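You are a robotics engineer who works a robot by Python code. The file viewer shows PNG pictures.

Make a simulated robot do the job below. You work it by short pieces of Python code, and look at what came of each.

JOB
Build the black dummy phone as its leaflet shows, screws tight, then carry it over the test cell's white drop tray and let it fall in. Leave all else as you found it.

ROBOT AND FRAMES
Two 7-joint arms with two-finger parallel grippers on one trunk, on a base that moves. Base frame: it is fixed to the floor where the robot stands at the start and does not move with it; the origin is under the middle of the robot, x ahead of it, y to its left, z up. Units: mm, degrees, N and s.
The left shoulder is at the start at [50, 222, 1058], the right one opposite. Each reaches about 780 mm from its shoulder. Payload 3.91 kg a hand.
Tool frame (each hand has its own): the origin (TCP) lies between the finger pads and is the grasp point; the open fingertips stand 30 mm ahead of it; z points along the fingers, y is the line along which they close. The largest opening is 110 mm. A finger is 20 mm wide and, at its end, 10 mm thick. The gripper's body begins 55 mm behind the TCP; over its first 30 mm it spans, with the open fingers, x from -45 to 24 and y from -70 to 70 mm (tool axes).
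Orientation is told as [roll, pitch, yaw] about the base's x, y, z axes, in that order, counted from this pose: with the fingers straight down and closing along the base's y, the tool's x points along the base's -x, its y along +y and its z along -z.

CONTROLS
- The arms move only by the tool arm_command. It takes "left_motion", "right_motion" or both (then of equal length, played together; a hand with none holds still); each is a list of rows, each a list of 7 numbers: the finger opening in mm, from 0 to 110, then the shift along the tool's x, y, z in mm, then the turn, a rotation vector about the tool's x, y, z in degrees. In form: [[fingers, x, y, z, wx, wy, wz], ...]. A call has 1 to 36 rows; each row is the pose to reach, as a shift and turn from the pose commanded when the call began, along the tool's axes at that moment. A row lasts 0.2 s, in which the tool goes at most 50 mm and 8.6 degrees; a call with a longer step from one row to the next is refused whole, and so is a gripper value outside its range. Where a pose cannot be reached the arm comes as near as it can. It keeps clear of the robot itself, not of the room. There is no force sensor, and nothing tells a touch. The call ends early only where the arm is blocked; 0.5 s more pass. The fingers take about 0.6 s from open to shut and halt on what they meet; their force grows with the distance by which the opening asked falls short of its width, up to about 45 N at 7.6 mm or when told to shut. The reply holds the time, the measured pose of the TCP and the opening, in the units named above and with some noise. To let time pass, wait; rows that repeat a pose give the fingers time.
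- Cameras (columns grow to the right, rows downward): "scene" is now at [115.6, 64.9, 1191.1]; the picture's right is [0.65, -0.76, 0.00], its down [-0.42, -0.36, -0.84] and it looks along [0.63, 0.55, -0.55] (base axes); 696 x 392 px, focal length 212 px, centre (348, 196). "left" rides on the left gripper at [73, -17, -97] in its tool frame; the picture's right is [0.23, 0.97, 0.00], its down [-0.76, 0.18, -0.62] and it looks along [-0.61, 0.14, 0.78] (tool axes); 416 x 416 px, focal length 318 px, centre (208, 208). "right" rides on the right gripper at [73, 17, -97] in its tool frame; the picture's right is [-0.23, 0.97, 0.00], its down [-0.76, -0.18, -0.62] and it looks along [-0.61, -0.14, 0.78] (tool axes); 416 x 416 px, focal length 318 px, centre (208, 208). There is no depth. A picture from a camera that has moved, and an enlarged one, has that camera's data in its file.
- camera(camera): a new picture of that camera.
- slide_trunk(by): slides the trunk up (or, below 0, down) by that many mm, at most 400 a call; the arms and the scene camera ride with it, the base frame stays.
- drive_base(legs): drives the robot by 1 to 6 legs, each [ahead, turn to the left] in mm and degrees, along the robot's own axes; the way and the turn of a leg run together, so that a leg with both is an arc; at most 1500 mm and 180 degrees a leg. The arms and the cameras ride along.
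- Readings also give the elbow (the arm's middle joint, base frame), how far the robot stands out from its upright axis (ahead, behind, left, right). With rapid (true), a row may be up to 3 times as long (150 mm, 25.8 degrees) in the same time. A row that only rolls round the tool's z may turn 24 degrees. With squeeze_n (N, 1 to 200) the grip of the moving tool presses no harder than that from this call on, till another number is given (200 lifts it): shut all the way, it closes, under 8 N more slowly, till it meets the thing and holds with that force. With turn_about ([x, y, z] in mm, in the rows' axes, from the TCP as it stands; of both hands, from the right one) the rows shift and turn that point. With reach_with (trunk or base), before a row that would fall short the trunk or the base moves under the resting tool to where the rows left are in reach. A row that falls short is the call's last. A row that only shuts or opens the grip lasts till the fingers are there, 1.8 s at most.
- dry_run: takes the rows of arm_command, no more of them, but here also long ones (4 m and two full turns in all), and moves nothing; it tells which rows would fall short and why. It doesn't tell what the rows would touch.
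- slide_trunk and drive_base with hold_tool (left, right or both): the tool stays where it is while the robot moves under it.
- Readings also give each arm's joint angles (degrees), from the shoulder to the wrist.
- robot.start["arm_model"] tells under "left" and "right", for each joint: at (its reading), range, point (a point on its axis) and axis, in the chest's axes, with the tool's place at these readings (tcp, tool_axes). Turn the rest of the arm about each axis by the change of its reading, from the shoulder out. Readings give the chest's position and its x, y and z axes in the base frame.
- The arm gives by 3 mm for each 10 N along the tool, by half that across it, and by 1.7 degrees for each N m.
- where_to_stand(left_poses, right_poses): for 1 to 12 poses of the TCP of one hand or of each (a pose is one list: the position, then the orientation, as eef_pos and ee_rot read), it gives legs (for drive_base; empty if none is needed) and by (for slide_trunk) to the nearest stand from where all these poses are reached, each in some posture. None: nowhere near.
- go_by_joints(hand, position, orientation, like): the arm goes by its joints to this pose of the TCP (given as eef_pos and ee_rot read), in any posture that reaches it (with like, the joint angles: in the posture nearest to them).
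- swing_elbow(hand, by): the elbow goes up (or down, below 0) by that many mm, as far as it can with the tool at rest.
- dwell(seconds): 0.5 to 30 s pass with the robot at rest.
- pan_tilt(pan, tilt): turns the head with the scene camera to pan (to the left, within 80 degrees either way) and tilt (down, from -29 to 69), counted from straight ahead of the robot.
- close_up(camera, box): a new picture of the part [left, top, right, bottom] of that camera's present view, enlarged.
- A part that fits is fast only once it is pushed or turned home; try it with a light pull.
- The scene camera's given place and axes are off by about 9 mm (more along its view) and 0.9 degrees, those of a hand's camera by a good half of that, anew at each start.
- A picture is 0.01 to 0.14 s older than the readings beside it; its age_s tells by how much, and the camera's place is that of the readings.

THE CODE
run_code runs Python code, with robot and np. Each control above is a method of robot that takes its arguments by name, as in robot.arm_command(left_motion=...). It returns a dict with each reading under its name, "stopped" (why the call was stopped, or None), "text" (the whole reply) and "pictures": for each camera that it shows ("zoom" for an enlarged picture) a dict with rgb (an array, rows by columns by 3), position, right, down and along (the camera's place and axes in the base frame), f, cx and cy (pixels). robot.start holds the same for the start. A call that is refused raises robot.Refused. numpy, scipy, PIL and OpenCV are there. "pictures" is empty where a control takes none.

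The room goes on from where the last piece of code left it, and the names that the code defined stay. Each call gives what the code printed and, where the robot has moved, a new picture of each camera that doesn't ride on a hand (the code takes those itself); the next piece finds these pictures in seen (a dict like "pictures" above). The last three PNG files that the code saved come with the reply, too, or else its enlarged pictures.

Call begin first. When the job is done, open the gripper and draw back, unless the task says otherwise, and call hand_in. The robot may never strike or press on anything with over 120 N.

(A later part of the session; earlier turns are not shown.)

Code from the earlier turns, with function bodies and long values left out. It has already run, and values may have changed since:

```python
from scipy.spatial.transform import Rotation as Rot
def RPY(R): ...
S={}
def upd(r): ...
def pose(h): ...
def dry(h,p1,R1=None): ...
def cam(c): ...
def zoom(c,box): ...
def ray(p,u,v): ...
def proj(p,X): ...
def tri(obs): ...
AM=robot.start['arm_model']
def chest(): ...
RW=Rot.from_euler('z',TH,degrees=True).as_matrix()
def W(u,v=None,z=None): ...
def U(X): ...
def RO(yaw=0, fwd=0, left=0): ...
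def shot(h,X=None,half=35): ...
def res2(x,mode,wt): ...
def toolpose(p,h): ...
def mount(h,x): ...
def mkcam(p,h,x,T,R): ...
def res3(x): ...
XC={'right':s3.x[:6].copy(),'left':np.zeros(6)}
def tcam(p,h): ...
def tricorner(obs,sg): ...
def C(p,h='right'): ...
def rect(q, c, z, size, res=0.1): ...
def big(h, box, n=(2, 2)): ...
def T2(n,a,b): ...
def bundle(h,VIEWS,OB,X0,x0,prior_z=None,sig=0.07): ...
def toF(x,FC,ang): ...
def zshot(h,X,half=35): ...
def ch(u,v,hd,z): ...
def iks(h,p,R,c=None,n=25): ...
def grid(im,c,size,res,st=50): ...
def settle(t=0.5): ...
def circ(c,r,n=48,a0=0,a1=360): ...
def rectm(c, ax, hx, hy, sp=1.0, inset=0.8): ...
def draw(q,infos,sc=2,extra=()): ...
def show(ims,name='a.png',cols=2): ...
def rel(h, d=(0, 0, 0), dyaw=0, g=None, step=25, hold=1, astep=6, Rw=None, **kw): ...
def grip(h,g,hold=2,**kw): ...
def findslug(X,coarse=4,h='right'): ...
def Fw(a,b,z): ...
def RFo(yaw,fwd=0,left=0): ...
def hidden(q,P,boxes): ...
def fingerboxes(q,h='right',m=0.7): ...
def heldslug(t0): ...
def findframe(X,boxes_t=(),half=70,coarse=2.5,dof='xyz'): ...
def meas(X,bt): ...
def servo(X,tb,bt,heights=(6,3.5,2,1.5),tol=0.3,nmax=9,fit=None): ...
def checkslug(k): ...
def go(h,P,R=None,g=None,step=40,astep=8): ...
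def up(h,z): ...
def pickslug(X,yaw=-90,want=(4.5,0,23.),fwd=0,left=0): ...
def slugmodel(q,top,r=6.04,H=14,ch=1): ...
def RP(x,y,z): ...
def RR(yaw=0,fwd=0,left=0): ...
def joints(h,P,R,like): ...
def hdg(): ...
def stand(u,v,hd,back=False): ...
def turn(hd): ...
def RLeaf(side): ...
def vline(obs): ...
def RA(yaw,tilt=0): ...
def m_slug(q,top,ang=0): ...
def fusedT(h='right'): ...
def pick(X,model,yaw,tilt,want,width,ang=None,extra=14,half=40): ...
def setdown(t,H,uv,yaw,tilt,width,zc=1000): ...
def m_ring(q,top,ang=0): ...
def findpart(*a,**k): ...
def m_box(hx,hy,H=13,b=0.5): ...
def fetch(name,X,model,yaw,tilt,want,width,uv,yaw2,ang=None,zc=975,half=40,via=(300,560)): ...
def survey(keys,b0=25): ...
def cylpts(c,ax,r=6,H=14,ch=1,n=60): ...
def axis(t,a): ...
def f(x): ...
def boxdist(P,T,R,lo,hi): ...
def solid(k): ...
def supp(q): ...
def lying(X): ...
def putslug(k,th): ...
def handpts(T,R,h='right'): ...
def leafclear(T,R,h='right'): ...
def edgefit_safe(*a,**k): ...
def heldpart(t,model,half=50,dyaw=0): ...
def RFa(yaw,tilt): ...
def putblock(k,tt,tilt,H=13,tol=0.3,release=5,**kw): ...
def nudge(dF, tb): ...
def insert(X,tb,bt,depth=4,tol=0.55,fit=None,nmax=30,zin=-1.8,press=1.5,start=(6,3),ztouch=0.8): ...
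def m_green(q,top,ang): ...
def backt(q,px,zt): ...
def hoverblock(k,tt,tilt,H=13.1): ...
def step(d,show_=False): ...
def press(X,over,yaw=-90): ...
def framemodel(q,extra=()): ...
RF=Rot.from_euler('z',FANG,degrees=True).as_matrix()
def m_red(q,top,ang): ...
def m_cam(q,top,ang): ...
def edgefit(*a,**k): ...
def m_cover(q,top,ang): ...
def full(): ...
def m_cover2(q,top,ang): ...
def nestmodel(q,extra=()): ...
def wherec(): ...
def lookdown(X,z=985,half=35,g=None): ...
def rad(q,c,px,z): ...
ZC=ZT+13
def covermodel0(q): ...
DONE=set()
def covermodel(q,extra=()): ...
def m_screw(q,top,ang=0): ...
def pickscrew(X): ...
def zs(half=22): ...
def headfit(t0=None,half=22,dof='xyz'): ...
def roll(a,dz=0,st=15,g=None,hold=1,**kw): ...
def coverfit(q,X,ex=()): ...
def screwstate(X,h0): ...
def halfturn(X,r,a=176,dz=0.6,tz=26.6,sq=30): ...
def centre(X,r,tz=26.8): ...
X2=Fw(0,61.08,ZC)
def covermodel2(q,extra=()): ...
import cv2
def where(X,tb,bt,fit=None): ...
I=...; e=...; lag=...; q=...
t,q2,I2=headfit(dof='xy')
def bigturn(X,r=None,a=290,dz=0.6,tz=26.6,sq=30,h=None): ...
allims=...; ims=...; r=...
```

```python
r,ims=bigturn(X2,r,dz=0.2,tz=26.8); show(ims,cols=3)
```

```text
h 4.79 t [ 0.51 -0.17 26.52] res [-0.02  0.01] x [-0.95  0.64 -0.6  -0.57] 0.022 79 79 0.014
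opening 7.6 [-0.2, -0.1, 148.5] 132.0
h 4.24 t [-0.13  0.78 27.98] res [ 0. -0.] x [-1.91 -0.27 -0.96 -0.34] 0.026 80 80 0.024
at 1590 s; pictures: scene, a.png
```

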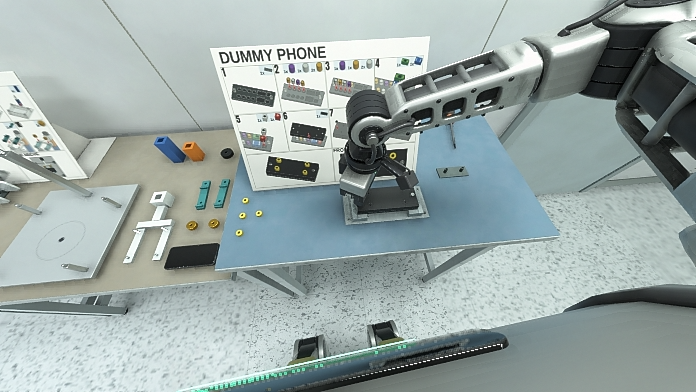

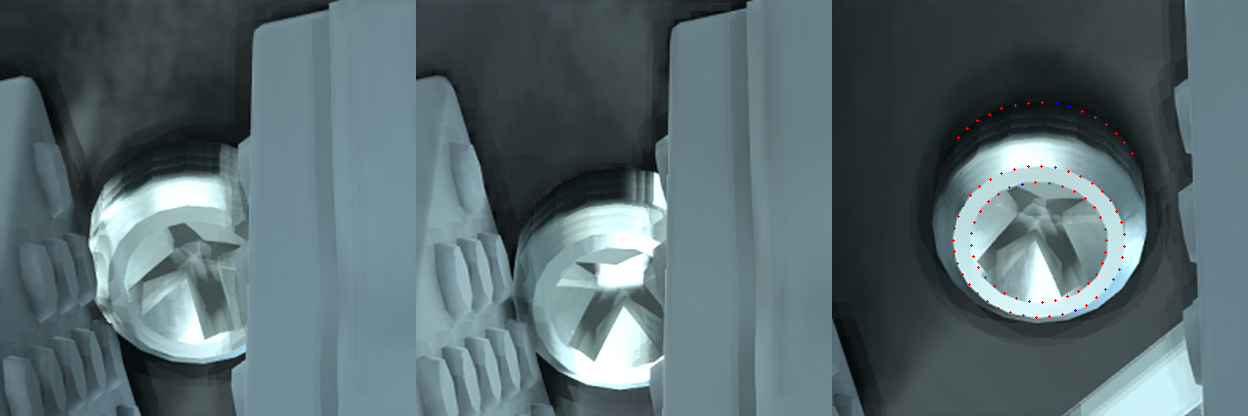

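```python
DONE.add(61.08); r2=r
up('right',1010); roll(150,st=22); go('right',W(120,260,1030),RO(-90),g=60)
print(chest(),S['stands out'],S['trunk travel left (down, up)'])
print(robot.where_to_stand(right_poses=[[*W(410,124,890),*RPY(RO(-193))]])['text'])
```

```text
(array([  87.5,  376. , 1241.2]), array([[ 0.92, -0.39,  0.  ],
       [ 0.39,  0.92,  0.  ],
       [ 0.  ,  0.  ,  1.  ]])) [412.0, 293.0, 575.0, 561.0] [-483.0, 0.0]
legs: [[0.0, -45.0], [212.1, 0.0], [0.0, 45.0]]
by: -300.0
at 1596 s; pictures: scene
```

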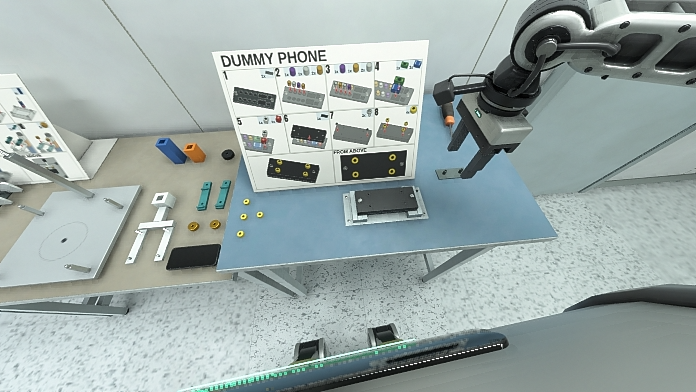

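```python
def CH(u,v,z,hd): return (W(u,v,z),RW@Rot.from_euler('z',hd,degrees=True).as_matrix())
def RH(az): # horizontal tool pointing to azimuth az, camera on top
    return RW@Rot.from_euler('z',az,degrees=True).as_matrix()@np.array([[0,0,1.],[0,-1,0],[1,0,0]])
print(np.linalg.det(RH(0)))
print(np.round(np.array(AM['right']['range'])).tolist(),np.round(np.array(AM['left']['range'])).tolist())
Pg=W(405,125,885); Rg=RO(167.3)
for h,cs in (('right',[(-200,400,1150,0),(-170,400,1150,0),(-170,400,1050,0),(-200,400,1100,15),(-200,350,1100,25)]),('left',[(-170,100,1100,-20),(-200,150,1100,-35),(-200,50,1100,0)])):
    for c in cs:
        o=iks(h,Pg,Rg,CH(*c),n=8); print(h,c,[(np.round(a[0]).tolist(),round(a[1])) for a in o[:2]])
```

```text
1.0000000000000002
[[-66.0, 170.0], [-23.0, 147.0], [-147.0, 147.0], [2.0, 144.0], [-164.0, 164.0], [-115.0, 115.0], [-172.0, 172.0]] [[-66.0, 170.0], [-23.0, 147.0], [-147.0, 147.0], [2.0, 144.0], [-164.0, 164.0], [-115.0, 115.0], [-172.0, 172.0]]
right (-200, 400, 1150, 0) [([89.0, 25.0, -109.0, 41.0, -75.0, 76.0, 28.0], 38), ([82.0, 26.0, -88.0, 41.0, -94.0, 83.0, 28.0], 32)]
right (-170, 400, 1150, 0) [([68.0, 31.0, -59.0, 57.0, -116.0, 95.0, 33.0], 20), ([57.0, -7.0, 26.0, 57.0, 153.0, 108.0, -6.0], 7)]
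right (-170, 400, 1050, 0) [([94.0, 35.0, -92.0, 60.0, -87.0, 92.0, 37.0], 23), ([109.0, 31.0, -124.0, 60.0, 116.0, -78.0, -146.0], 23)]
right (-200, 400, 1100, 15) [([82.0, 57.0, -82.0, 69.0, -94.0, 90.0, 39.0], 25), ([76.0, 56.0, -72.0, 69.0, -100.0, 93.0, 39.0], 22)]
right (-200, 350, 1100, 25) [([108.0, 69.0, -120.0, 82.0, -82.0, 78.0, 48.0], 27), ([69.0, 69.0, -67.0, 82.0, -98.0, 93.0, 49.0], 22)]
left (-170, 100, 1100, -20) [([84.0, 38.0, -85.0, 77.0, -95.0, 90.0, 47.0], 25), ([80.0, 37.0, -79.0, 77.0, -98.0, 93.0, 46.0], 22)]
left (-200, 150, 1100, -35) [([94.0, 52.0, -101.0, 81.0, 94.0, -83.0, -129.0], 32), ([74.0, 51.0, -71.0, 81.0, -101.0, 95.0, 50.0], 20)]
left (-200, 50, 1100, 0) [([89.0, 0.0, -96.0, 31.0, -85.0, 86.0, 18.0], 23), ([84.0, 0.0, -76.0, 31.0, -106.0, 92.0, 17.0], 23)]
at 1596 s; pictures: none, as the robot has not moved
```

```python
for c in [(-252,517,1100,25),(-252,517,1150,25),(-252,517,1200,30)]:
    o=iks('right',Pg,Rg,CH(*c),n=8); print(c,[(np.round(a[0]).tolist(),round(a[1]),np.round(a[2]).tolist()) for a in o[:2]])
for c in [(-252,517,1200,25),(-252,517,1200,3)]:
  for v in (332,454):
    for az in (30,60,90,120):
        o=iks('right',W(112,v,1040),RH(az),CH(*c),n=8); print(c,v,az,[(np.round(a[0]).tolist(),round(a[1]),np.round(a[2]).tolist()) for a in o[:2]])
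```

```text
(-252, 517, 1100, 25) [([78.0, 27.0, 74.0, 43.0, -67.0, -96.0, 151.0], 19, [180.0, 304.0, 1052.0]), ([64.0, 64.0, -44.0, 43.0, -114.0, 96.0, 10.0], 19, [119.0, 155.0, 1051.0])]
(-252, 517, 1150, 25) [([78.0, 27.0, 88.0, 40.0, 102.0, 86.0, -29.0], 29, [179.0, 303.0, 1098.0]), ([74.0, 28.0, 79.0, 40.0, 113.0, 90.0, -28.0], 25, [175.0, 300.0, 1082.0])]
(-252, 517, 1200, 30) [([55.0, 71.0, -64.0, 40.0, -91.0, 77.0, 9.0], 38, [126.0, 161.0, 1141.0]), ([56.0, 71.0, -65.0, 40.0, -91.0, 77.0, 9.0], 38, [126.0, 161.0, 1142.0])]
(-252, 517, 1200, 25) 332 30 []
(-252, 517, 1200, 25) 332 60 [([81.0, 131.0, -129.0, 134.0, 22.0, 42.0, -150.0], 10, [-178.0, 46.0, 1215.0]), ([-46.0, 10.0, 52.0, 134.0, -55.0, 63.0, -76.0], 10, [-267.0, 190.0, 991.0])]
(-252, 517, 1200, 25) 332 90 [([62.0, 112.0, -108.0, 118.0, 12.0, 66.0, -138.0], 26, [-73.0, 44.0, 1239.0]), ([63.0, 112.0, -108.0, 118.0, 12.0, 66.0, -138.0], 26, [-73.0, 44.0, 1238.0])]
(-252, 517, 1200, 25) 332 120 [([88.0, 99.0, -120.0, 103.0, -7.0, 89.0, -121.0], 26, [-13.0, 56.0, 1191.0]), ([-39.0, 63.0, 28.0, 103.0, -24.0, 95.0, -99.0], 20, [-58.0, 65.0, 1090.0])]
(-252, 517, 1200, 25) 454 30 []
(-252, 517, 1200, 25) 454 60 []
(-252, 517, 1200, 25) 454 90 [([67.0, 98.0, -108.0, 130.0, 21.0, 41.0, -146.0], 14, [-8.0, 58.0, 1203.0]), ([85.0, 99.0, -125.0, 130.0, 17.0, 40.0, -141.0], 14, [-17.0, 54.0, 1191.0])]
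(-252, 517, 1200, 25) 454 120 [([16.0, 82.0, -43.0, 112.0, -9.0, 67.0, -113.0], 32, [37.0, 84.0, 1151.0]), ([13.0, 81.0, -40.0, 112.0, -10.0, 67.0, -113.0], 32, [36.0, 83.0, 1148.0])]
(-252, 517, 1200, 3) 332 30 []
(-252, 517, 1200, 3) 332 60 [([26.0, 91.0, -65.0, 128.0, -140.0, -33.0, 21.0], 16, [-162.0, 1.0, 1193.0]), ([24.0, 91.0, -63.0, 128.0, -140.0, -33.0, 21.0], 16, [-162.0, 1.0, 1194.0])]
(-252, 517, 1200, 3) 332 90 [([57.0, 80.0, -85.0, 108.0, 1.0, 59.0, -118.0], 36, [-115.0, 12.0, 1162.0]), ([27.0, 78.0, -50.0, 108.0, -8.0, 60.0, -111.0], 36, [-128.0, 13.0, 1135.0])]
(-252, 517, 1200, 3) 332 120 [([31.0, 52.0, -34.0, 88.0, -32.0, 98.0, -89.0], 17, [-67.0, 76.0, 1044.0]), ([28.0, 50.0, -30.0, 88.0, -34.0, 100.0, -86.0], 15, [-69.0, 83.0, 1033.0])]
(-252, 517, 1200, 3) 454 30 []
(-252, 517, 1200, 3) 454 60 [([34.0, 68.0, -69.0, 135.0, -83.0, -13.0, -43.0], 9, [-100.0, 32.0, 1098.0]), ([22.0, 66.0, -57.0, 135.0, -82.0, -8.0, -47.0], 9, [-115.0, 36.0, 1079.0])]
(-252, 517, 1200, 3) 454 90 [([56.0, 65.0, -83.0, 116.0, -2.0, 36.0, -116.0], 28, [-55.0, 43.0, 1122.0]), ([20.0, 54.0, -37.0, 116.0, -40.0, 45.0, -84.0], 28, [-101.0, 69.0, 1030.0])]
(-252, 517, 1200, 3) 454 120 [([44.0, 45.0, -55.0, 94.0, -31.0, 78.0, -89.0], 37, [-18.0, 109.0, 1046.0]), ([36.0, 40.0, -43.0, 94.0, -39.0, 82.0, -83.0], 33, [-30.0, 126.0, 1017.0])]
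at 1596 s; pictures: none, as the robot has not moved
```

```python
go('right',W(150,170,1050),RO(-130),g=70)
r=upd(robot.drive_base(legs=[[0,float(27-hdg())]],hold_tool='right')); settle(); print(r.get('stopped'),U(S['chest position']),hdg(),U(S['right_eef_pos']),S['right_joint angles'])
r=upd(robot.slide_trunk(by=-70,hold_tool='right')); settle(); print(r.get('stopped'),U(S['chest position']),U(S['right_eef_pos']),S['right_joint angles'],U(S['left_eef_pos']))
upd(robot.pan_tilt(pan=-45,tilt=45))
dry('right',W(330,140,1010),RO(167.3))
```

```text
None [-251.66  517.03 1233.1 ] 26.83442163097701 [ 148.85  170.91 1052.  ] [97.2, 121.2, -92.3, 124.5, -90.8, 95.2, -20.2]
None [-253.55  517.06 1163.7 ] [ 149.75  169.85 1052.  ] [99.5, 118.0, -79.4, 122.3, -83.4, 108.4, -18.5] [-130.56 1002.91 1181.1 ]
every row is in reach
at 1606 s; pictures: scene
```

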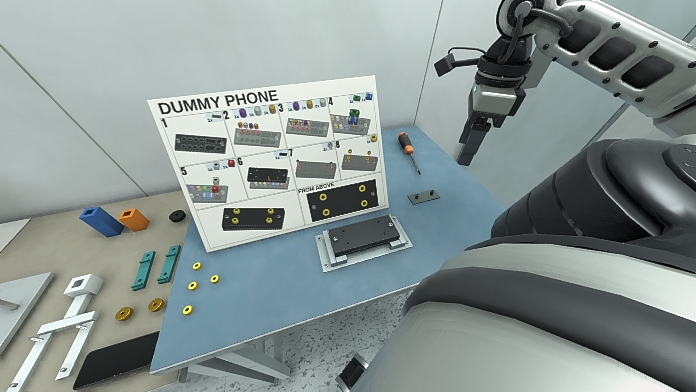

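```python
go('right',W(330,140,1010),RO(167.3),g=70)
q1=C(big('right',[0,0,416,416],(2,2))); print(S['right_joint angles'])
go('right',W(390,128,970),RO(167.3))
q2=C(big('right',[0,0,416,416],(2,2))); print(S['right_joint angles'])
show([q1['rgb'],q2['rgb']])
```

```text
[89.1, 89.4, -82.2, 77.9, -91.4, 96.9, 28.1]
[84.9, 75.8, -83.8, 52.7, -91.7, 90.1, 16.5]
at 1610 s; pictures: scene, a.png
```

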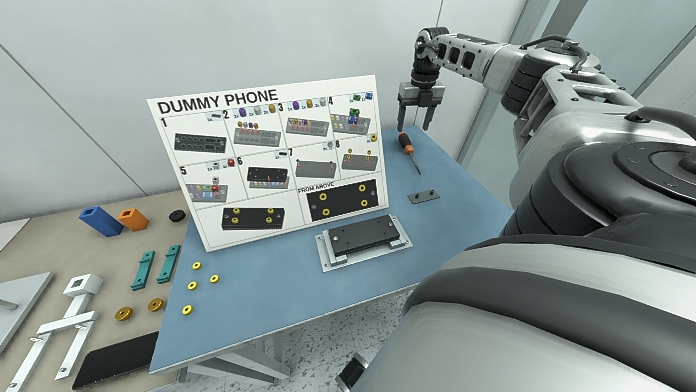

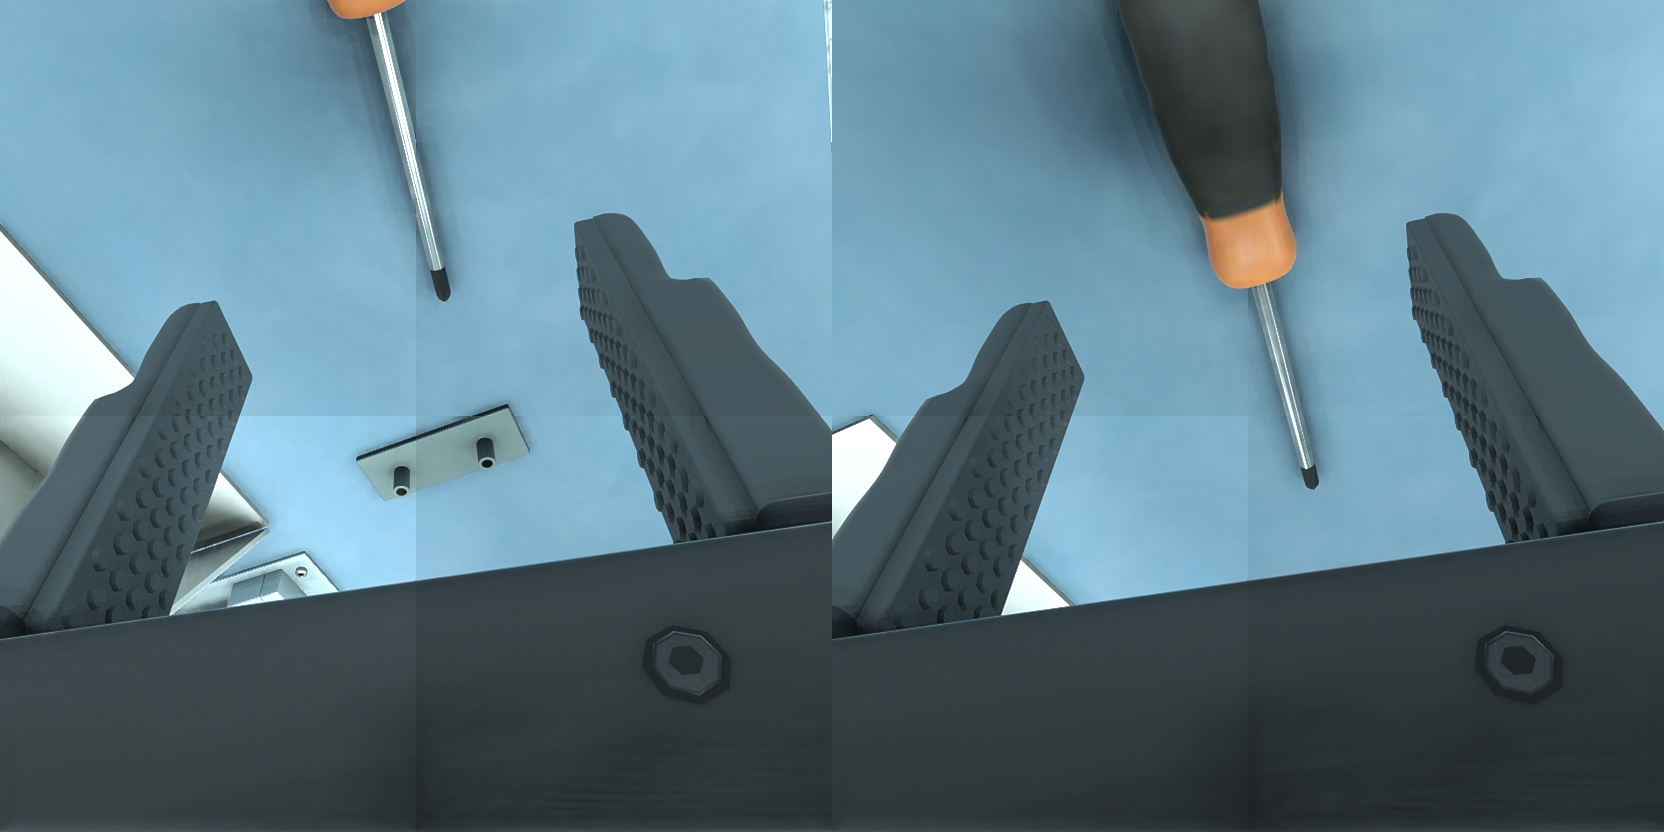

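```python
go('right',W(385,140,990),RO(-103),g=100)
q3=C(big('right',[0,0,416,416],(2,2)))
show([q3['rgb']],'a.png',1)
```

```text
at 1614 s; pictures: scene, a.png
```

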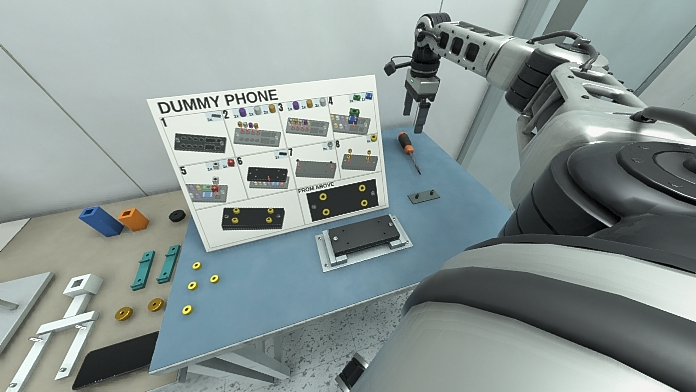

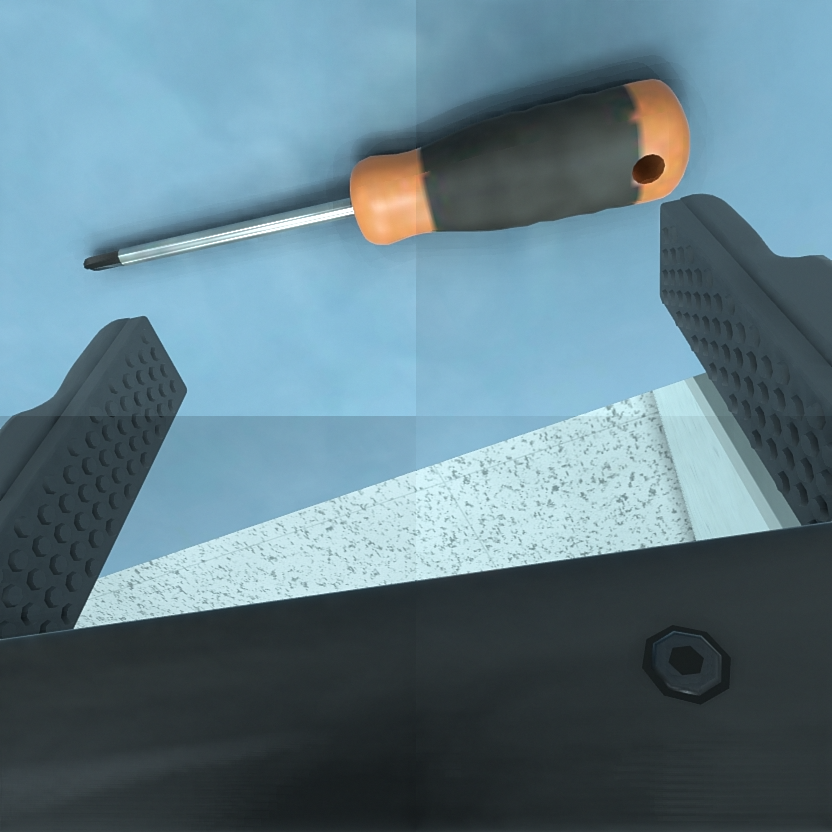

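```python
tip,e1=tri([(q1,445,301),(q2,481,489),(q3,84,265)]); bl,e2=tri([(q1,438,268),(q2,477,466),(q3,120,257)])
print(U(tip),e1,U(bl),e2)
# axis = intersection of planes through the shaft centre line in the views
def plane(q,a,b):
    o,d1=ray(q,*a); o,d2=ray(q,*b); n=np.cross(d1,d2); return n/np.linalg.norm(n),o
pls=[plane(q1,(438,268),(375,14)),plane(q2,(477,466),(427,285)),plane(q3,(120,257),(352,206)),plane(q3,(120,257),(689,135))]
Nn=np.array([p[0] for p in pls]); ax=np.linalg.svd(Nn)[2][-1]; ax*=np.sign(ax@RW[:,0]); print(Nn@ax,RW.T@ax,np.degrees(np.arcsin(ax[2])))
def along(q,u,v):
    o,d=ray(q,u,v); A=np.c_[ax,-d]; s=np.linalg.lstsq(A,o-tip,rcond=None)[0]; return round(s[0],1),round(float(np.linalg.norm(tip+s[0]*ax-o-s[1]*d)),1)
for p_ in [(352,206),(689,135),(380,155),(385,245),(422,148),(436,232),(470,125),(490,230),(520,110),(540,222),(570,97),(590,212),(620,86),(640,202),(655,79),(668,196)]: print(p_,along(q3,*p_))
print(U(tip+140*ax),U(tip+200*ax))
z=zoom('right',[30,110,80,160]); show([z['rgb']],'a.png',1)
```

```text
[266.05 155.01 864.16] [0.12, 0.87, 0.76] [280.38 151.49 865.16] [0.51, 1.5, 1.11]
[-0.  0.  0. -0.] [ 0.97 -0.21  0.09] 5.0306677834641755
(352, 206) (np.float64(102.9), 0.8)
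(689, 135) (np.float64(206.2), 0.3)
(380, 155) (np.float64(115.7), 13.9)
(385, 245) (np.float64(111.2), 13.2)
(422, 148) (np.float64(129.0), 13.1)
(436, 232) (np.float64(128.5), 12.3)
(470, 125) (np.float64(144.7), 16.3)
(490, 230) (np.float64(145.6), 15.0)
(520, 110) (np.float64(159.8), 17.1)
(540, 222) (np.float64(161.3), 15.6)
(570, 97) (np.float64(174.4), 17.4)
(590, 212) (np.float64(176.5), 15.5)
(620, 86) (np.float64(188.3), 17.2)
(640, 202) (np.float64(191.1), 15.5)
(655, 79) (np.float64(197.9), 16.9)
(668, 196) (np.float64(199.2), 15.4)
[402.51 126.22 876.44] [460.99 113.88 881.7 ]
at 1614 s; pictures: a.png
```

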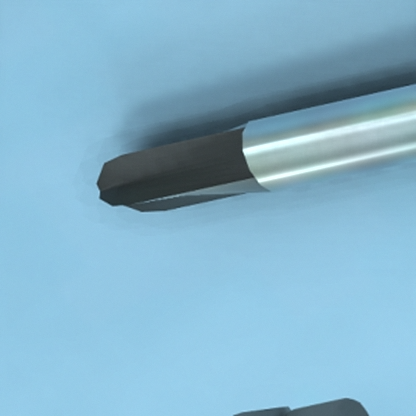

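```python
sl=np.radians(4.5); axh=ax*[1,1,0]; axh/=np.linalg.norm(axh); axd=axh*np.cos(sl)+np.array([0,0,np.sin(sl)])
zt=axh*np.sin(sl)-np.array([0,0,np.cos(sl)]); Rsd=np.c_[axd,np.cross(zt,axd),zt]
SD_tip=tip.copy(); Pc=tip+168*axd; Psd=Pc-17*zt; print(U(Pc),U(Psd),RPY(Rsd))
go('right',Psd+[0,0,90],Rsd,g=60); go('right',Psd+[0,0,35],Rsd,g=56); qa=C(big('right',[0,0,416,416],(2,2)))
im=qa['rgb'].copy()
for s_ in range(0,207,10):
    a=proj(qa,tip+s_*axd); cv2.circle(im,(int(a[0]),int(a[1])),2,(255,0,0),-1)
print(S['right_joint angles'],qa['R'].T@(Pc-qa['T']))
show([im],'a.png',1)
```

```text
[429.93 120.43 877.34] [428.62 120.71 894.29] [   0.      4.5  -172.62]
[76.2, 68.0, -76.4, 38.6, -94.2, 81.8, 9.0] [-2.82  0.5  51.42]
at 1619 s; pictures: scene, a.png
```

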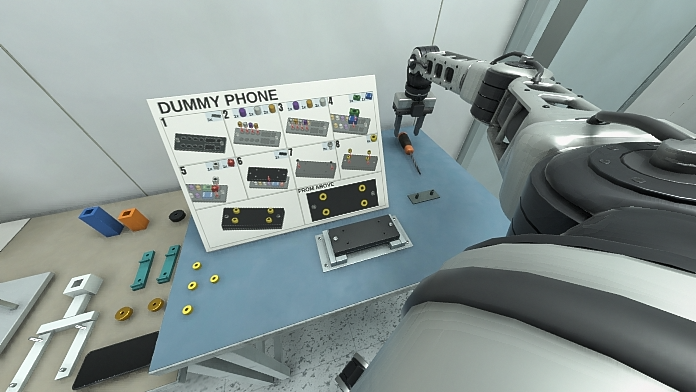

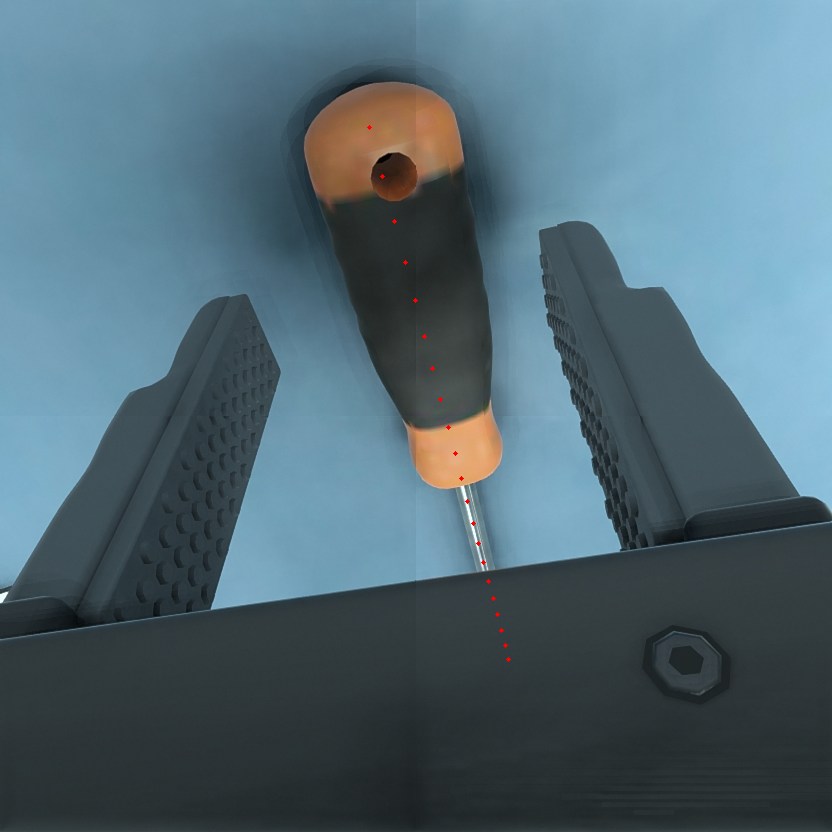

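```python
Psd=Psd+Rsd[:,1]*0.8
go('right',Psd,Rsd,g=50,step=12); print(fusedT()-Psd)
o=grip('right',0,4,squeeze_n=200); print(o); SD_T,SD_R=C(shot('right'))['T'],pose('right')[1]
ims=[shot('right')['rgb']]
rel('right',[0,0,10],step=4); rel('right',[0,0,70],step=20); settle(); ims.append(shot('right')['rgb']); print(S['right_opening'])
show(ims)
```

```text
[-0.12 -0.72  1.22]
32.5
32.5
at 1624 s; pictures: scene, a.png
```

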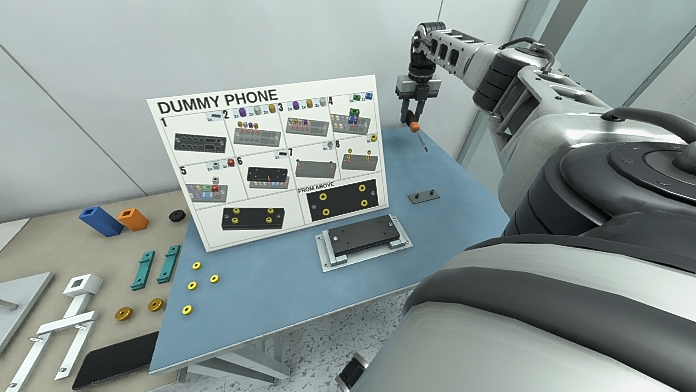

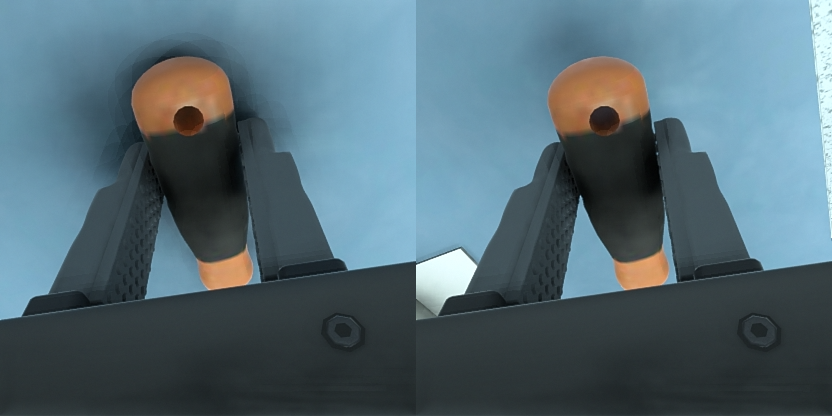

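```python
go('right',W(360,130,1120),Rsd)
r=upd(robot.slide_trunk(by=50,hold_tool='right')); settle()
go('right',W(300,140,1130),Rsd)
r=upd(robot.drive_base(legs=[[0,float(2-hdg())]],hold_tool='right')); settle(); print(r.get('stopped'),U(S['chest position']),hdg(),U(S['right_eef_pos']),S['right_joint angles'])
upd(robot.pan_tilt(pan=-25,tilt=40))
dry('right',W(170,220,1130),RH(80))
```

```text
None [-253.25  516.11 1214.1 ] 1.688561731474259 [ 296.23  136.99 1130.9 ] [95.7, 50.9, -77.4, 65.2, -96.2, 103.2, 27.6]
every row is in reach
at 1635 s; pictures: scene
```

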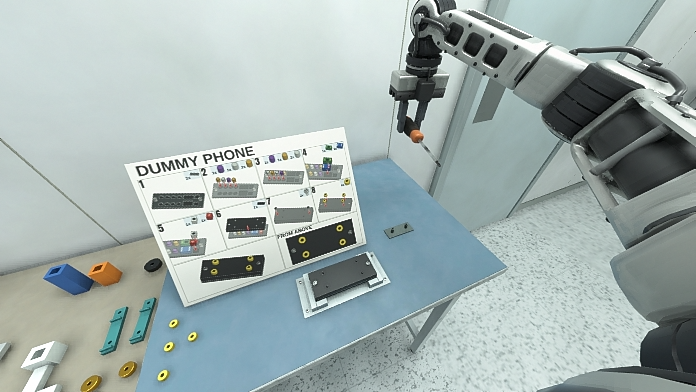

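```python
go('right',W(170,220,1130),RH(80),astep=6); print(S['right_joint angles'],U(S['right_elbow']))
td=np.array([-168,0,18.])
go('right',Fw(0,-61.08,ZC+35)-RH(100)@td,RH(100),astep=6,step=25); print(S['right_joint angles'],U(S['right_elbow']))
upd(robot.pan_tilt(pan=-25,tilt=45))
print(mount('left',XC['left']) if 'left' in XC else XC.keys(), S['left_joint angles'],U(S['left_eef_pos']))
```

```text
[57.3, 84.2, -70.1, 92.5, 0.6, 70.6, -103.3] [-143.66    3.05 1193.7 ]
[57.8, 76.3, -74.2, 102.3, -6.1, 72.7, -104.5] [-108.1    14.76 1171.5 ]
(array([ 73., -17., -97.]), array([[ 0.23, -0.76, -0.61],
       [ 0.97,  0.18,  0.14],
       [-0.  , -0.62,  0.78]])) [154.9, 77.7, -120.2, 110.2, -68.6, 112.3, -56.2] [  66.17  905.41 1231.7 ]
at 1643 s; pictures: scene
```

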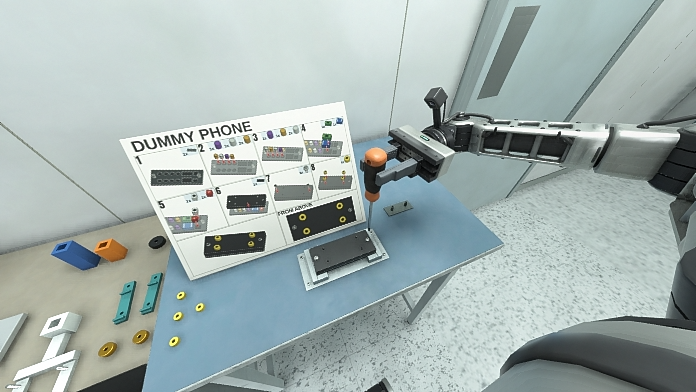

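```python
def RHp(az,pitch): return RH(az)@Rot.from_euler('y',-pitch,degrees=True).as_matrix()
Rl=RHp(-80,15); print(RW.T@Rl)
def leftview(X,az=-80,dist=250,el=33,pitch=15):
    R=RHp(az,pitch); d=RW@np.array([np.cos(np.radians(az))*np.cos(np.radians(el)),np.sin(np.radians(az))*np.cos(np.radians(el)),-np.sin(np.radians(el))])
    return X-dist*d-R@[73,-17,-97],R
X1=Fw(0,-61.08,ZC+4.15); X2h=Fw(0,61.08,ZC+4.15)
Pl,Rl=leftview(X1); print(U(Pl))
for a in iks('left',Pl,Rl,n=8)[:4]: print(np.round(a[0]).tolist(),round(a[1]),np.round(a[2]))
dry('left',W(80,720,1100),Rl)
```

```text
[[ 0.04 -0.98  0.17]
 [-0.25 -0.17 -0.95]
 [ 0.97  0.   -0.26]]
[ 71.67 461.9  941.09]
[9.0, 24.0, -44.0, 115.0, -107.0, 42.0, -50.0] 29 [-155.  850.  943.]
[44.0, 38.0, -85.0, 115.0, -106.0, 9.0, -28.0] 29 [ -44.  915. 1039.]
[51.0, 39.0, -94.0, 115.0, -125.0, 4.0, -5.0] 29 [ -25.  915. 1059.]
[-1.0, 12.0, -31.0, 115.0, 68.0, -57.0, 124.0] 29 [-198.  792.  921.]
every row is in reach
at 1643 s; pictures: scene
```

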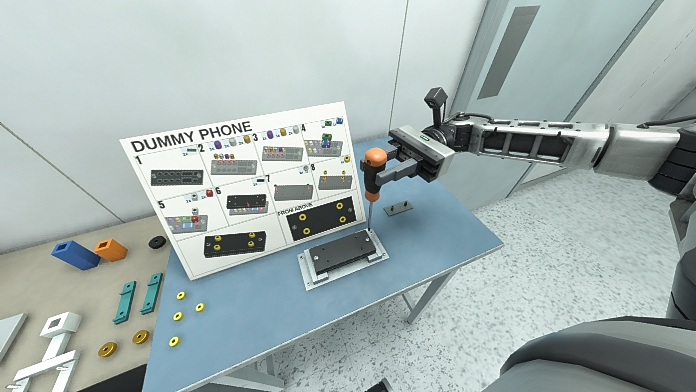

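```python
go('left',W(80,720,1100),Rl,g=50,astep=7); print(S['left_joint angles'],U(S['left_elbow']))
go('left',Pl+[0,0,60],Rl); go('left',Pl+[0,0,8],Rl,step=20); print(S['left_joint angles'],U(S['left_elbow']))
def lz(X,half=35,h='left'):
    p0=shot(h); u,v=proj(p0,X); u=np.clip(u,half,416-half); v=np.clip(v,half,416-half); return zoom(h,[u-half,v-half,u+half,v+half])
def sz(X,half=33):
    p0=cam('scene'); u,v=proj(p0,X); return zoom('scene',[u-half*696/392,v-half,u+half*696/392,v+half])
a=shot('left'); b=lz(X1+[0,0,15]); c=sz(X1+[0,0,15])
show([a['rgb'],b['rgb'],c['rgb']],cols=3)
```

```text
[126.0, 90.5, -139.8, 124.6, -18.3, 45.2, -91.2] [-199.23 1037.67 1205.9 ]
[57.2, 38.5, -99.4, 116.7, -6.7, -3.5, -119.9] [ -13.68  918.23 1077.  ]
at 1650 s; pictures: scene
```

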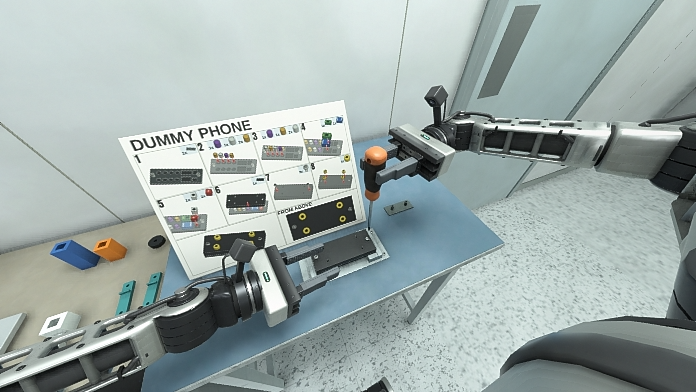

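```python
def sz(X,half=33):
    p0=cam('scene'); u,v=proj(p0,X); p=zoom('scene',[u-half*696/392,v-half,u+half*696/392,v+half]); p=dict(p); p['rgb']=p['rgb'][:,152:544].copy(); p['cx']=p['cx']-152; return p
c=sz(X1+[0,0,15])
show([a['rgb'],b['rgb'],c['rgb']],cols=3)
```

```text
at 1650 s; pictures: a.png
```

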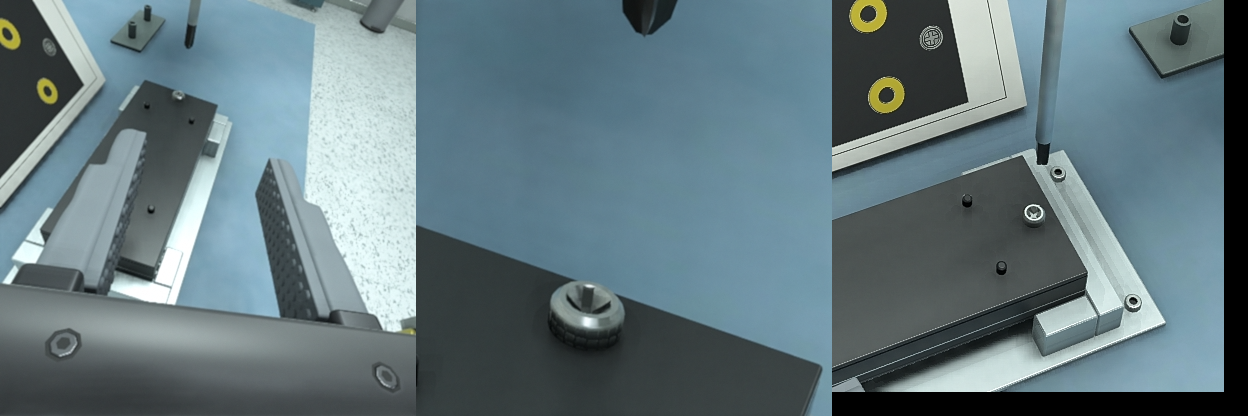

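```python
def reltri(X,obs):
    # obs: (pic, px of X, px of the point)
    o2=[]
    for p,ax_,pt in obs:
        off=np.array(ax_)-proj(p,X); o2.append((p,pt[0]-off[0],pt[1]-off[1]))
    Y,e=tri(o2); return Y,e
Y,e=reltri(X1,[(b,(172,297),(229,37)),(c,(202,213),(210,164))]); print((Y-X1)@RF,e)
q=C(shot('right')); td=q['R'].T@(Y-q['T']); print('tip in tool',td)
rel('right',X1+[0,0,8]-Y,step=10); settle()
b=lz(X1+[0,0,6],30); c=sz(X1+[0,0,6],20)
show([cv2.resize(b['rgb'],None,fx=2,fy=2,interpolation=cv2.INTER_CUBIC),cv2.resize(c['rgb'],None,fx=2,fy=2,interpolation=cv2.INTER_CUBIC)])
```

```text
[-1.19 -0.46 34.33] [0.15, 0.15]
tip in tool [-166.2    -1.25   16.71]
at 1652 s; pictures: scene, a.png
```

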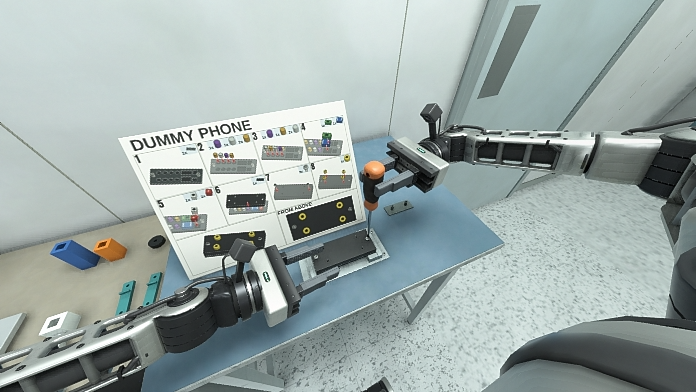

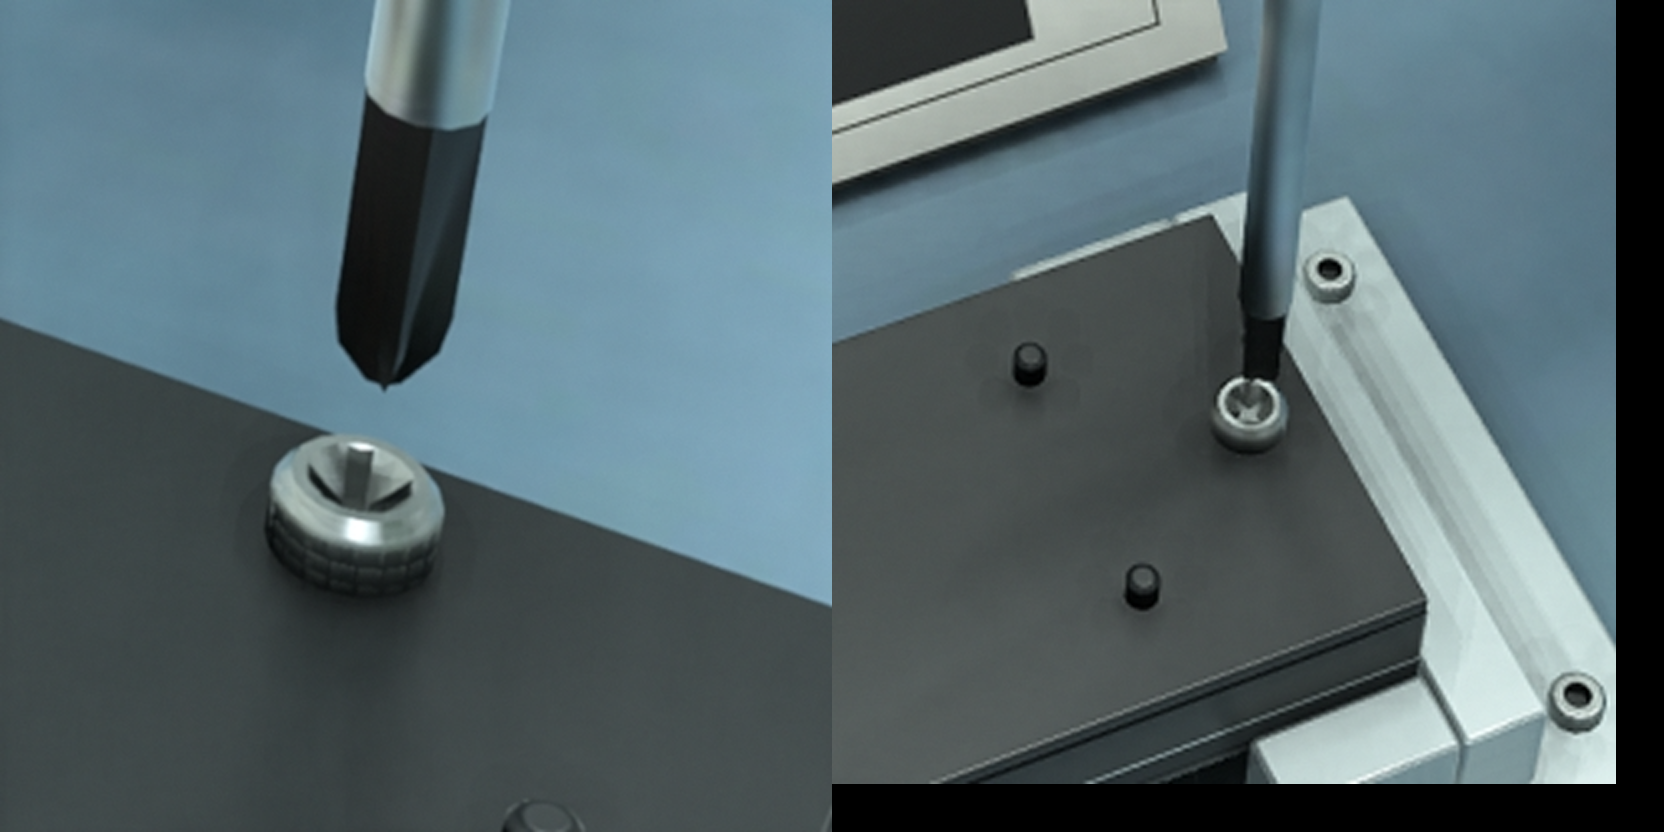

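```python
Y,e=reltri(X1,[(b,(179.5,240.5),(192.5,190)),(c,(209,201.5),(214.5,190.5))]); print((Y-X1)@RF,e)
rel('right',(X1+[0,0,1.5]-Y),step=3); settle()
def two(X,name='a.png'):
    global b,c
    b=lz(X+[0,0,4],26); c=sz(X+[0,0,4],16)
    return [cv2.resize(b['rgb'],None,fx=2,fy=2,interpolation=cv2.INTER_CUBIC),cv2.resize(c['rgb'],None,fx=2,fy=2,interpolation=cv2.INTER_CUBIC)]
show(two(X1))
```

```text
[-0.57 -0.77  5.66] [0.39, 0.39]
at 1653 s; pictures: scene, a.png
```

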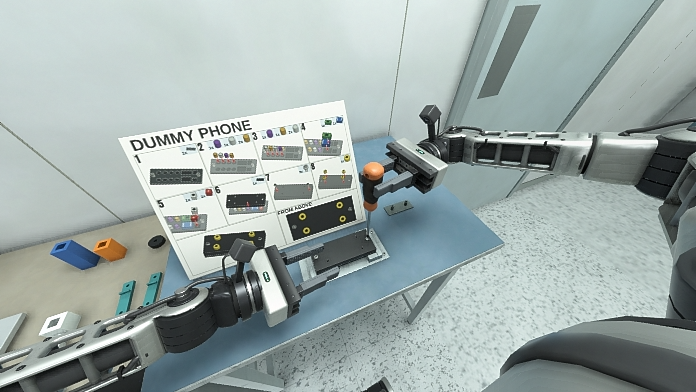

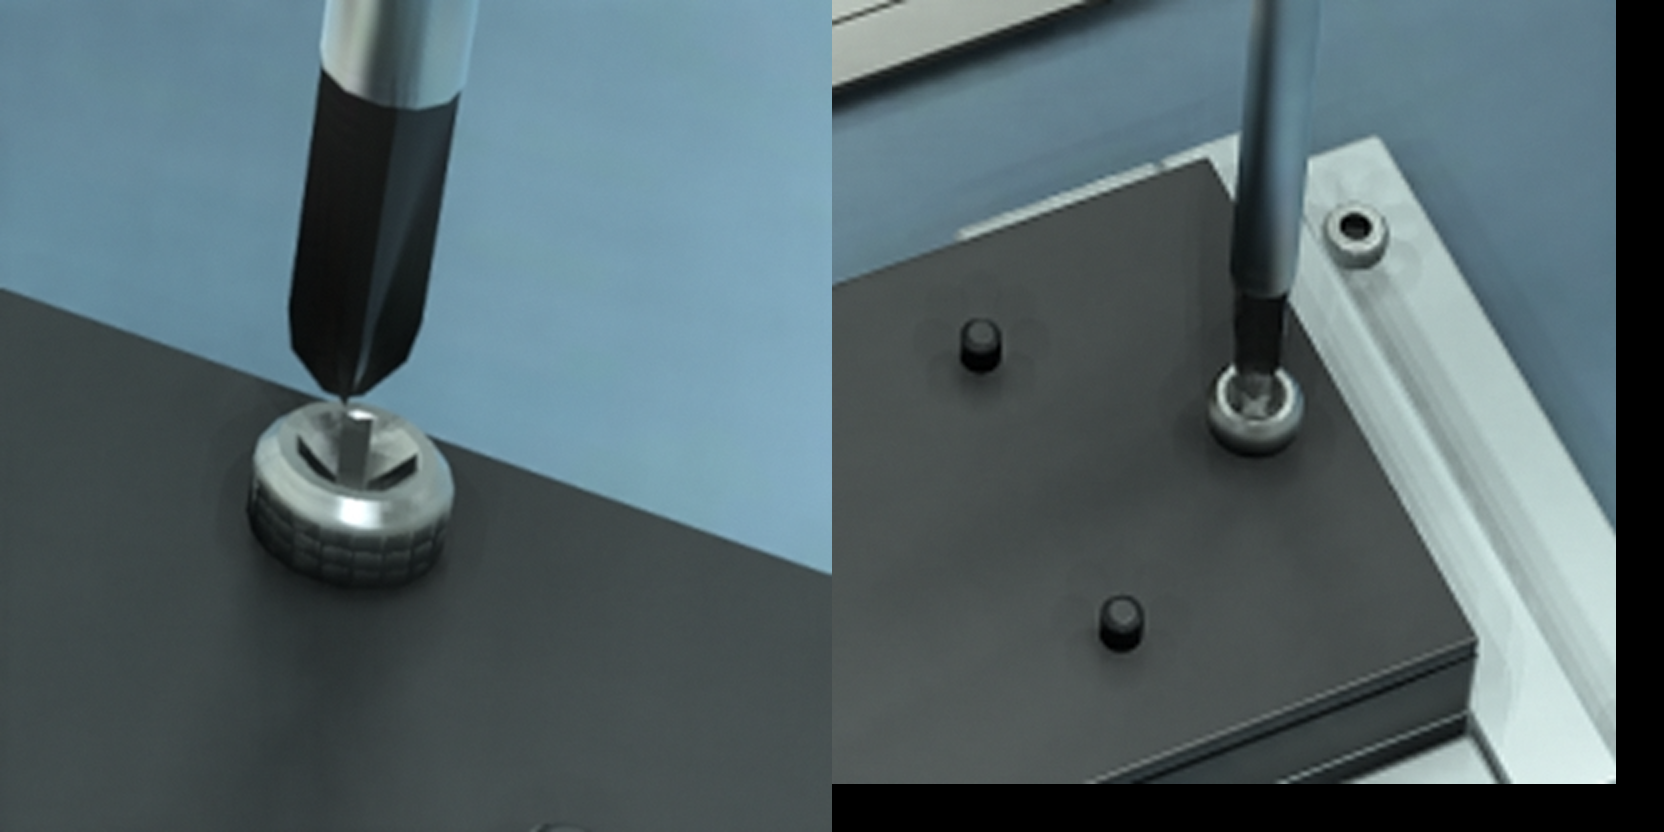

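```python
rel('right',RF@[-0.6,0,-3],step=2); settle(); i1=two(X1); z1=fusedT()
rel('right',RF@[0,0,-3],step=2); settle(); i2=two(X1); z2=fusedT(); print(z2-z1)
show([cv2.resize(x,(600,600)) for x in i1+i2])
```

```text
[ 0.17  0.24 -2.94]
at 1656 s; pictures: scene, a.png
```

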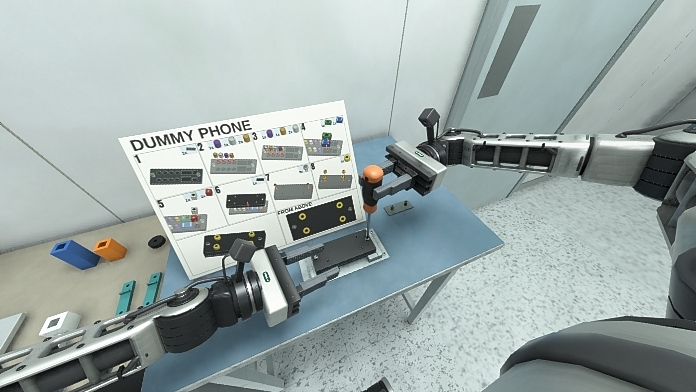

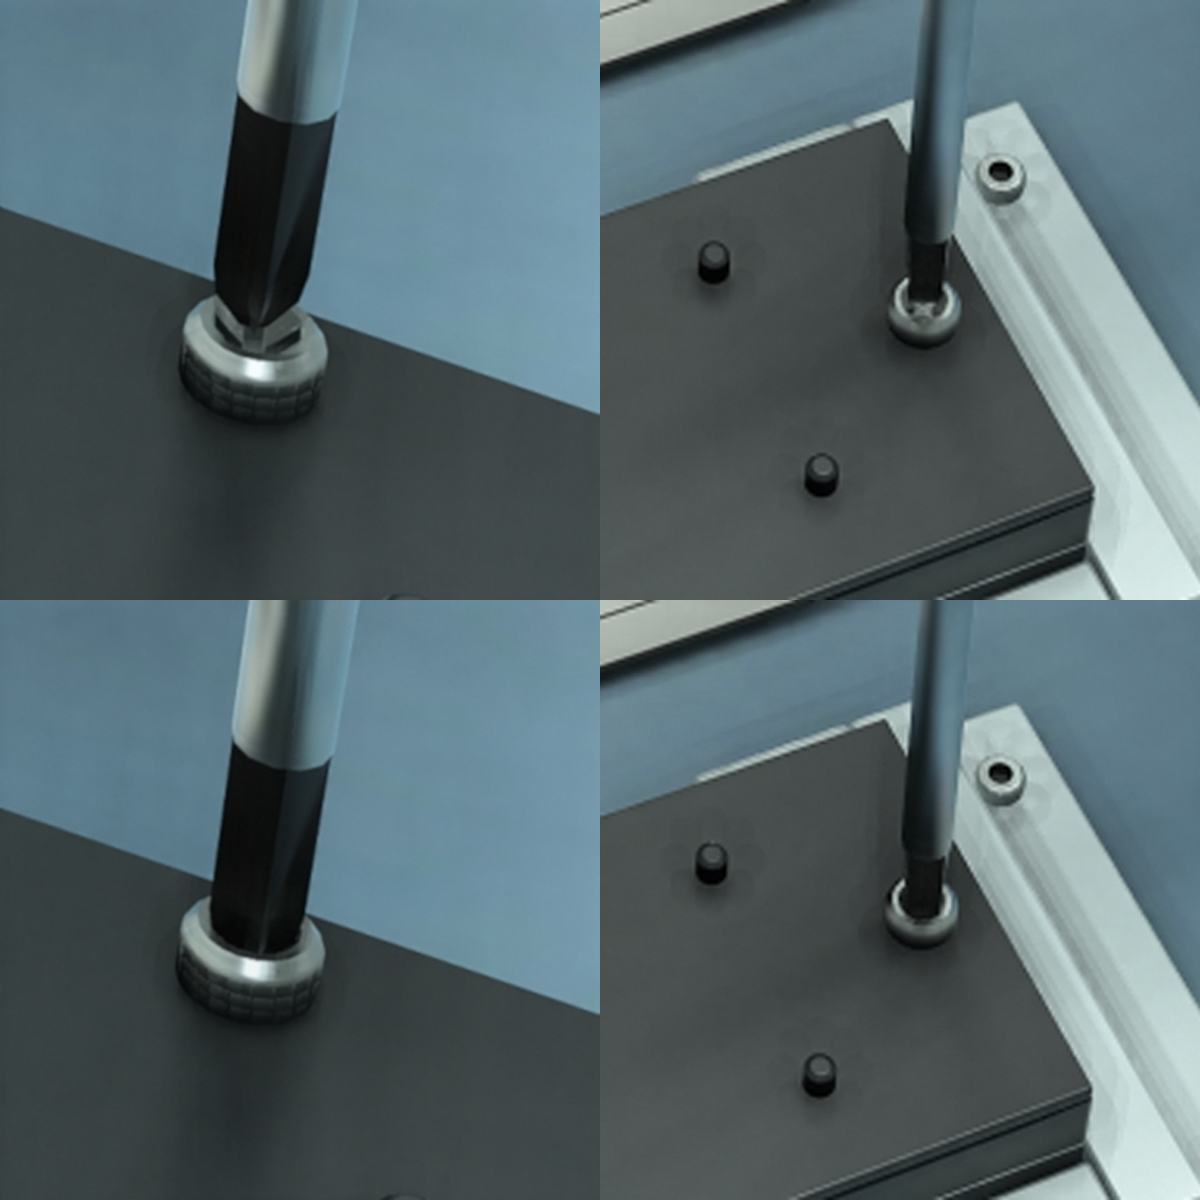

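```python
td=np.array([-166.2,-0.6,17.3])
def sdturn(a,dz=0):
    n=int(np.ceil(abs(a)/3.4)); rows=[[0.,dz*k/n,0,0,-a*k/n,0,0] for k in range(1,n+1)]
    r=upd(robot.arm_command(right_motion=rows+[rows[-1]],turn_about=td.tolist())); settle()
    if r.get('stopped'): print('STOP',r['stopped'])
def azim():
    z=RW.T@pose('right')[1][:,2]; return round(float(np.degrees(np.arctan2(z[1],z[0]))),1)
def sdlook(X):
    return [lz(X+[0,0,3],16)['rgb'],zoom('right',[110,30,290,210])['rgb']]
rel('right',[0,0,-2.5],step=1.3); settle(); print(fusedT()-z2,azim())
L=[sdlook(X1)]
for k in range(3):
    sdturn(10); L.append(sdlook(X1)); print(azim(),fusedT()-z2,S['right_opening'])
show([l[0] for l in L]+[l[1] for l in L],cols=4)
```

```text
[-0.33 -1.01  0.8 ] 99.7
90.5 [-3.04 -1.33  0.42] 32.3
80.9 [-5.83 -1.92 -0.13] 32.3
71.5 [-9.53 -1.81 -0.1 ] 32.3
at 1661 s; pictures: scene, a.png
```

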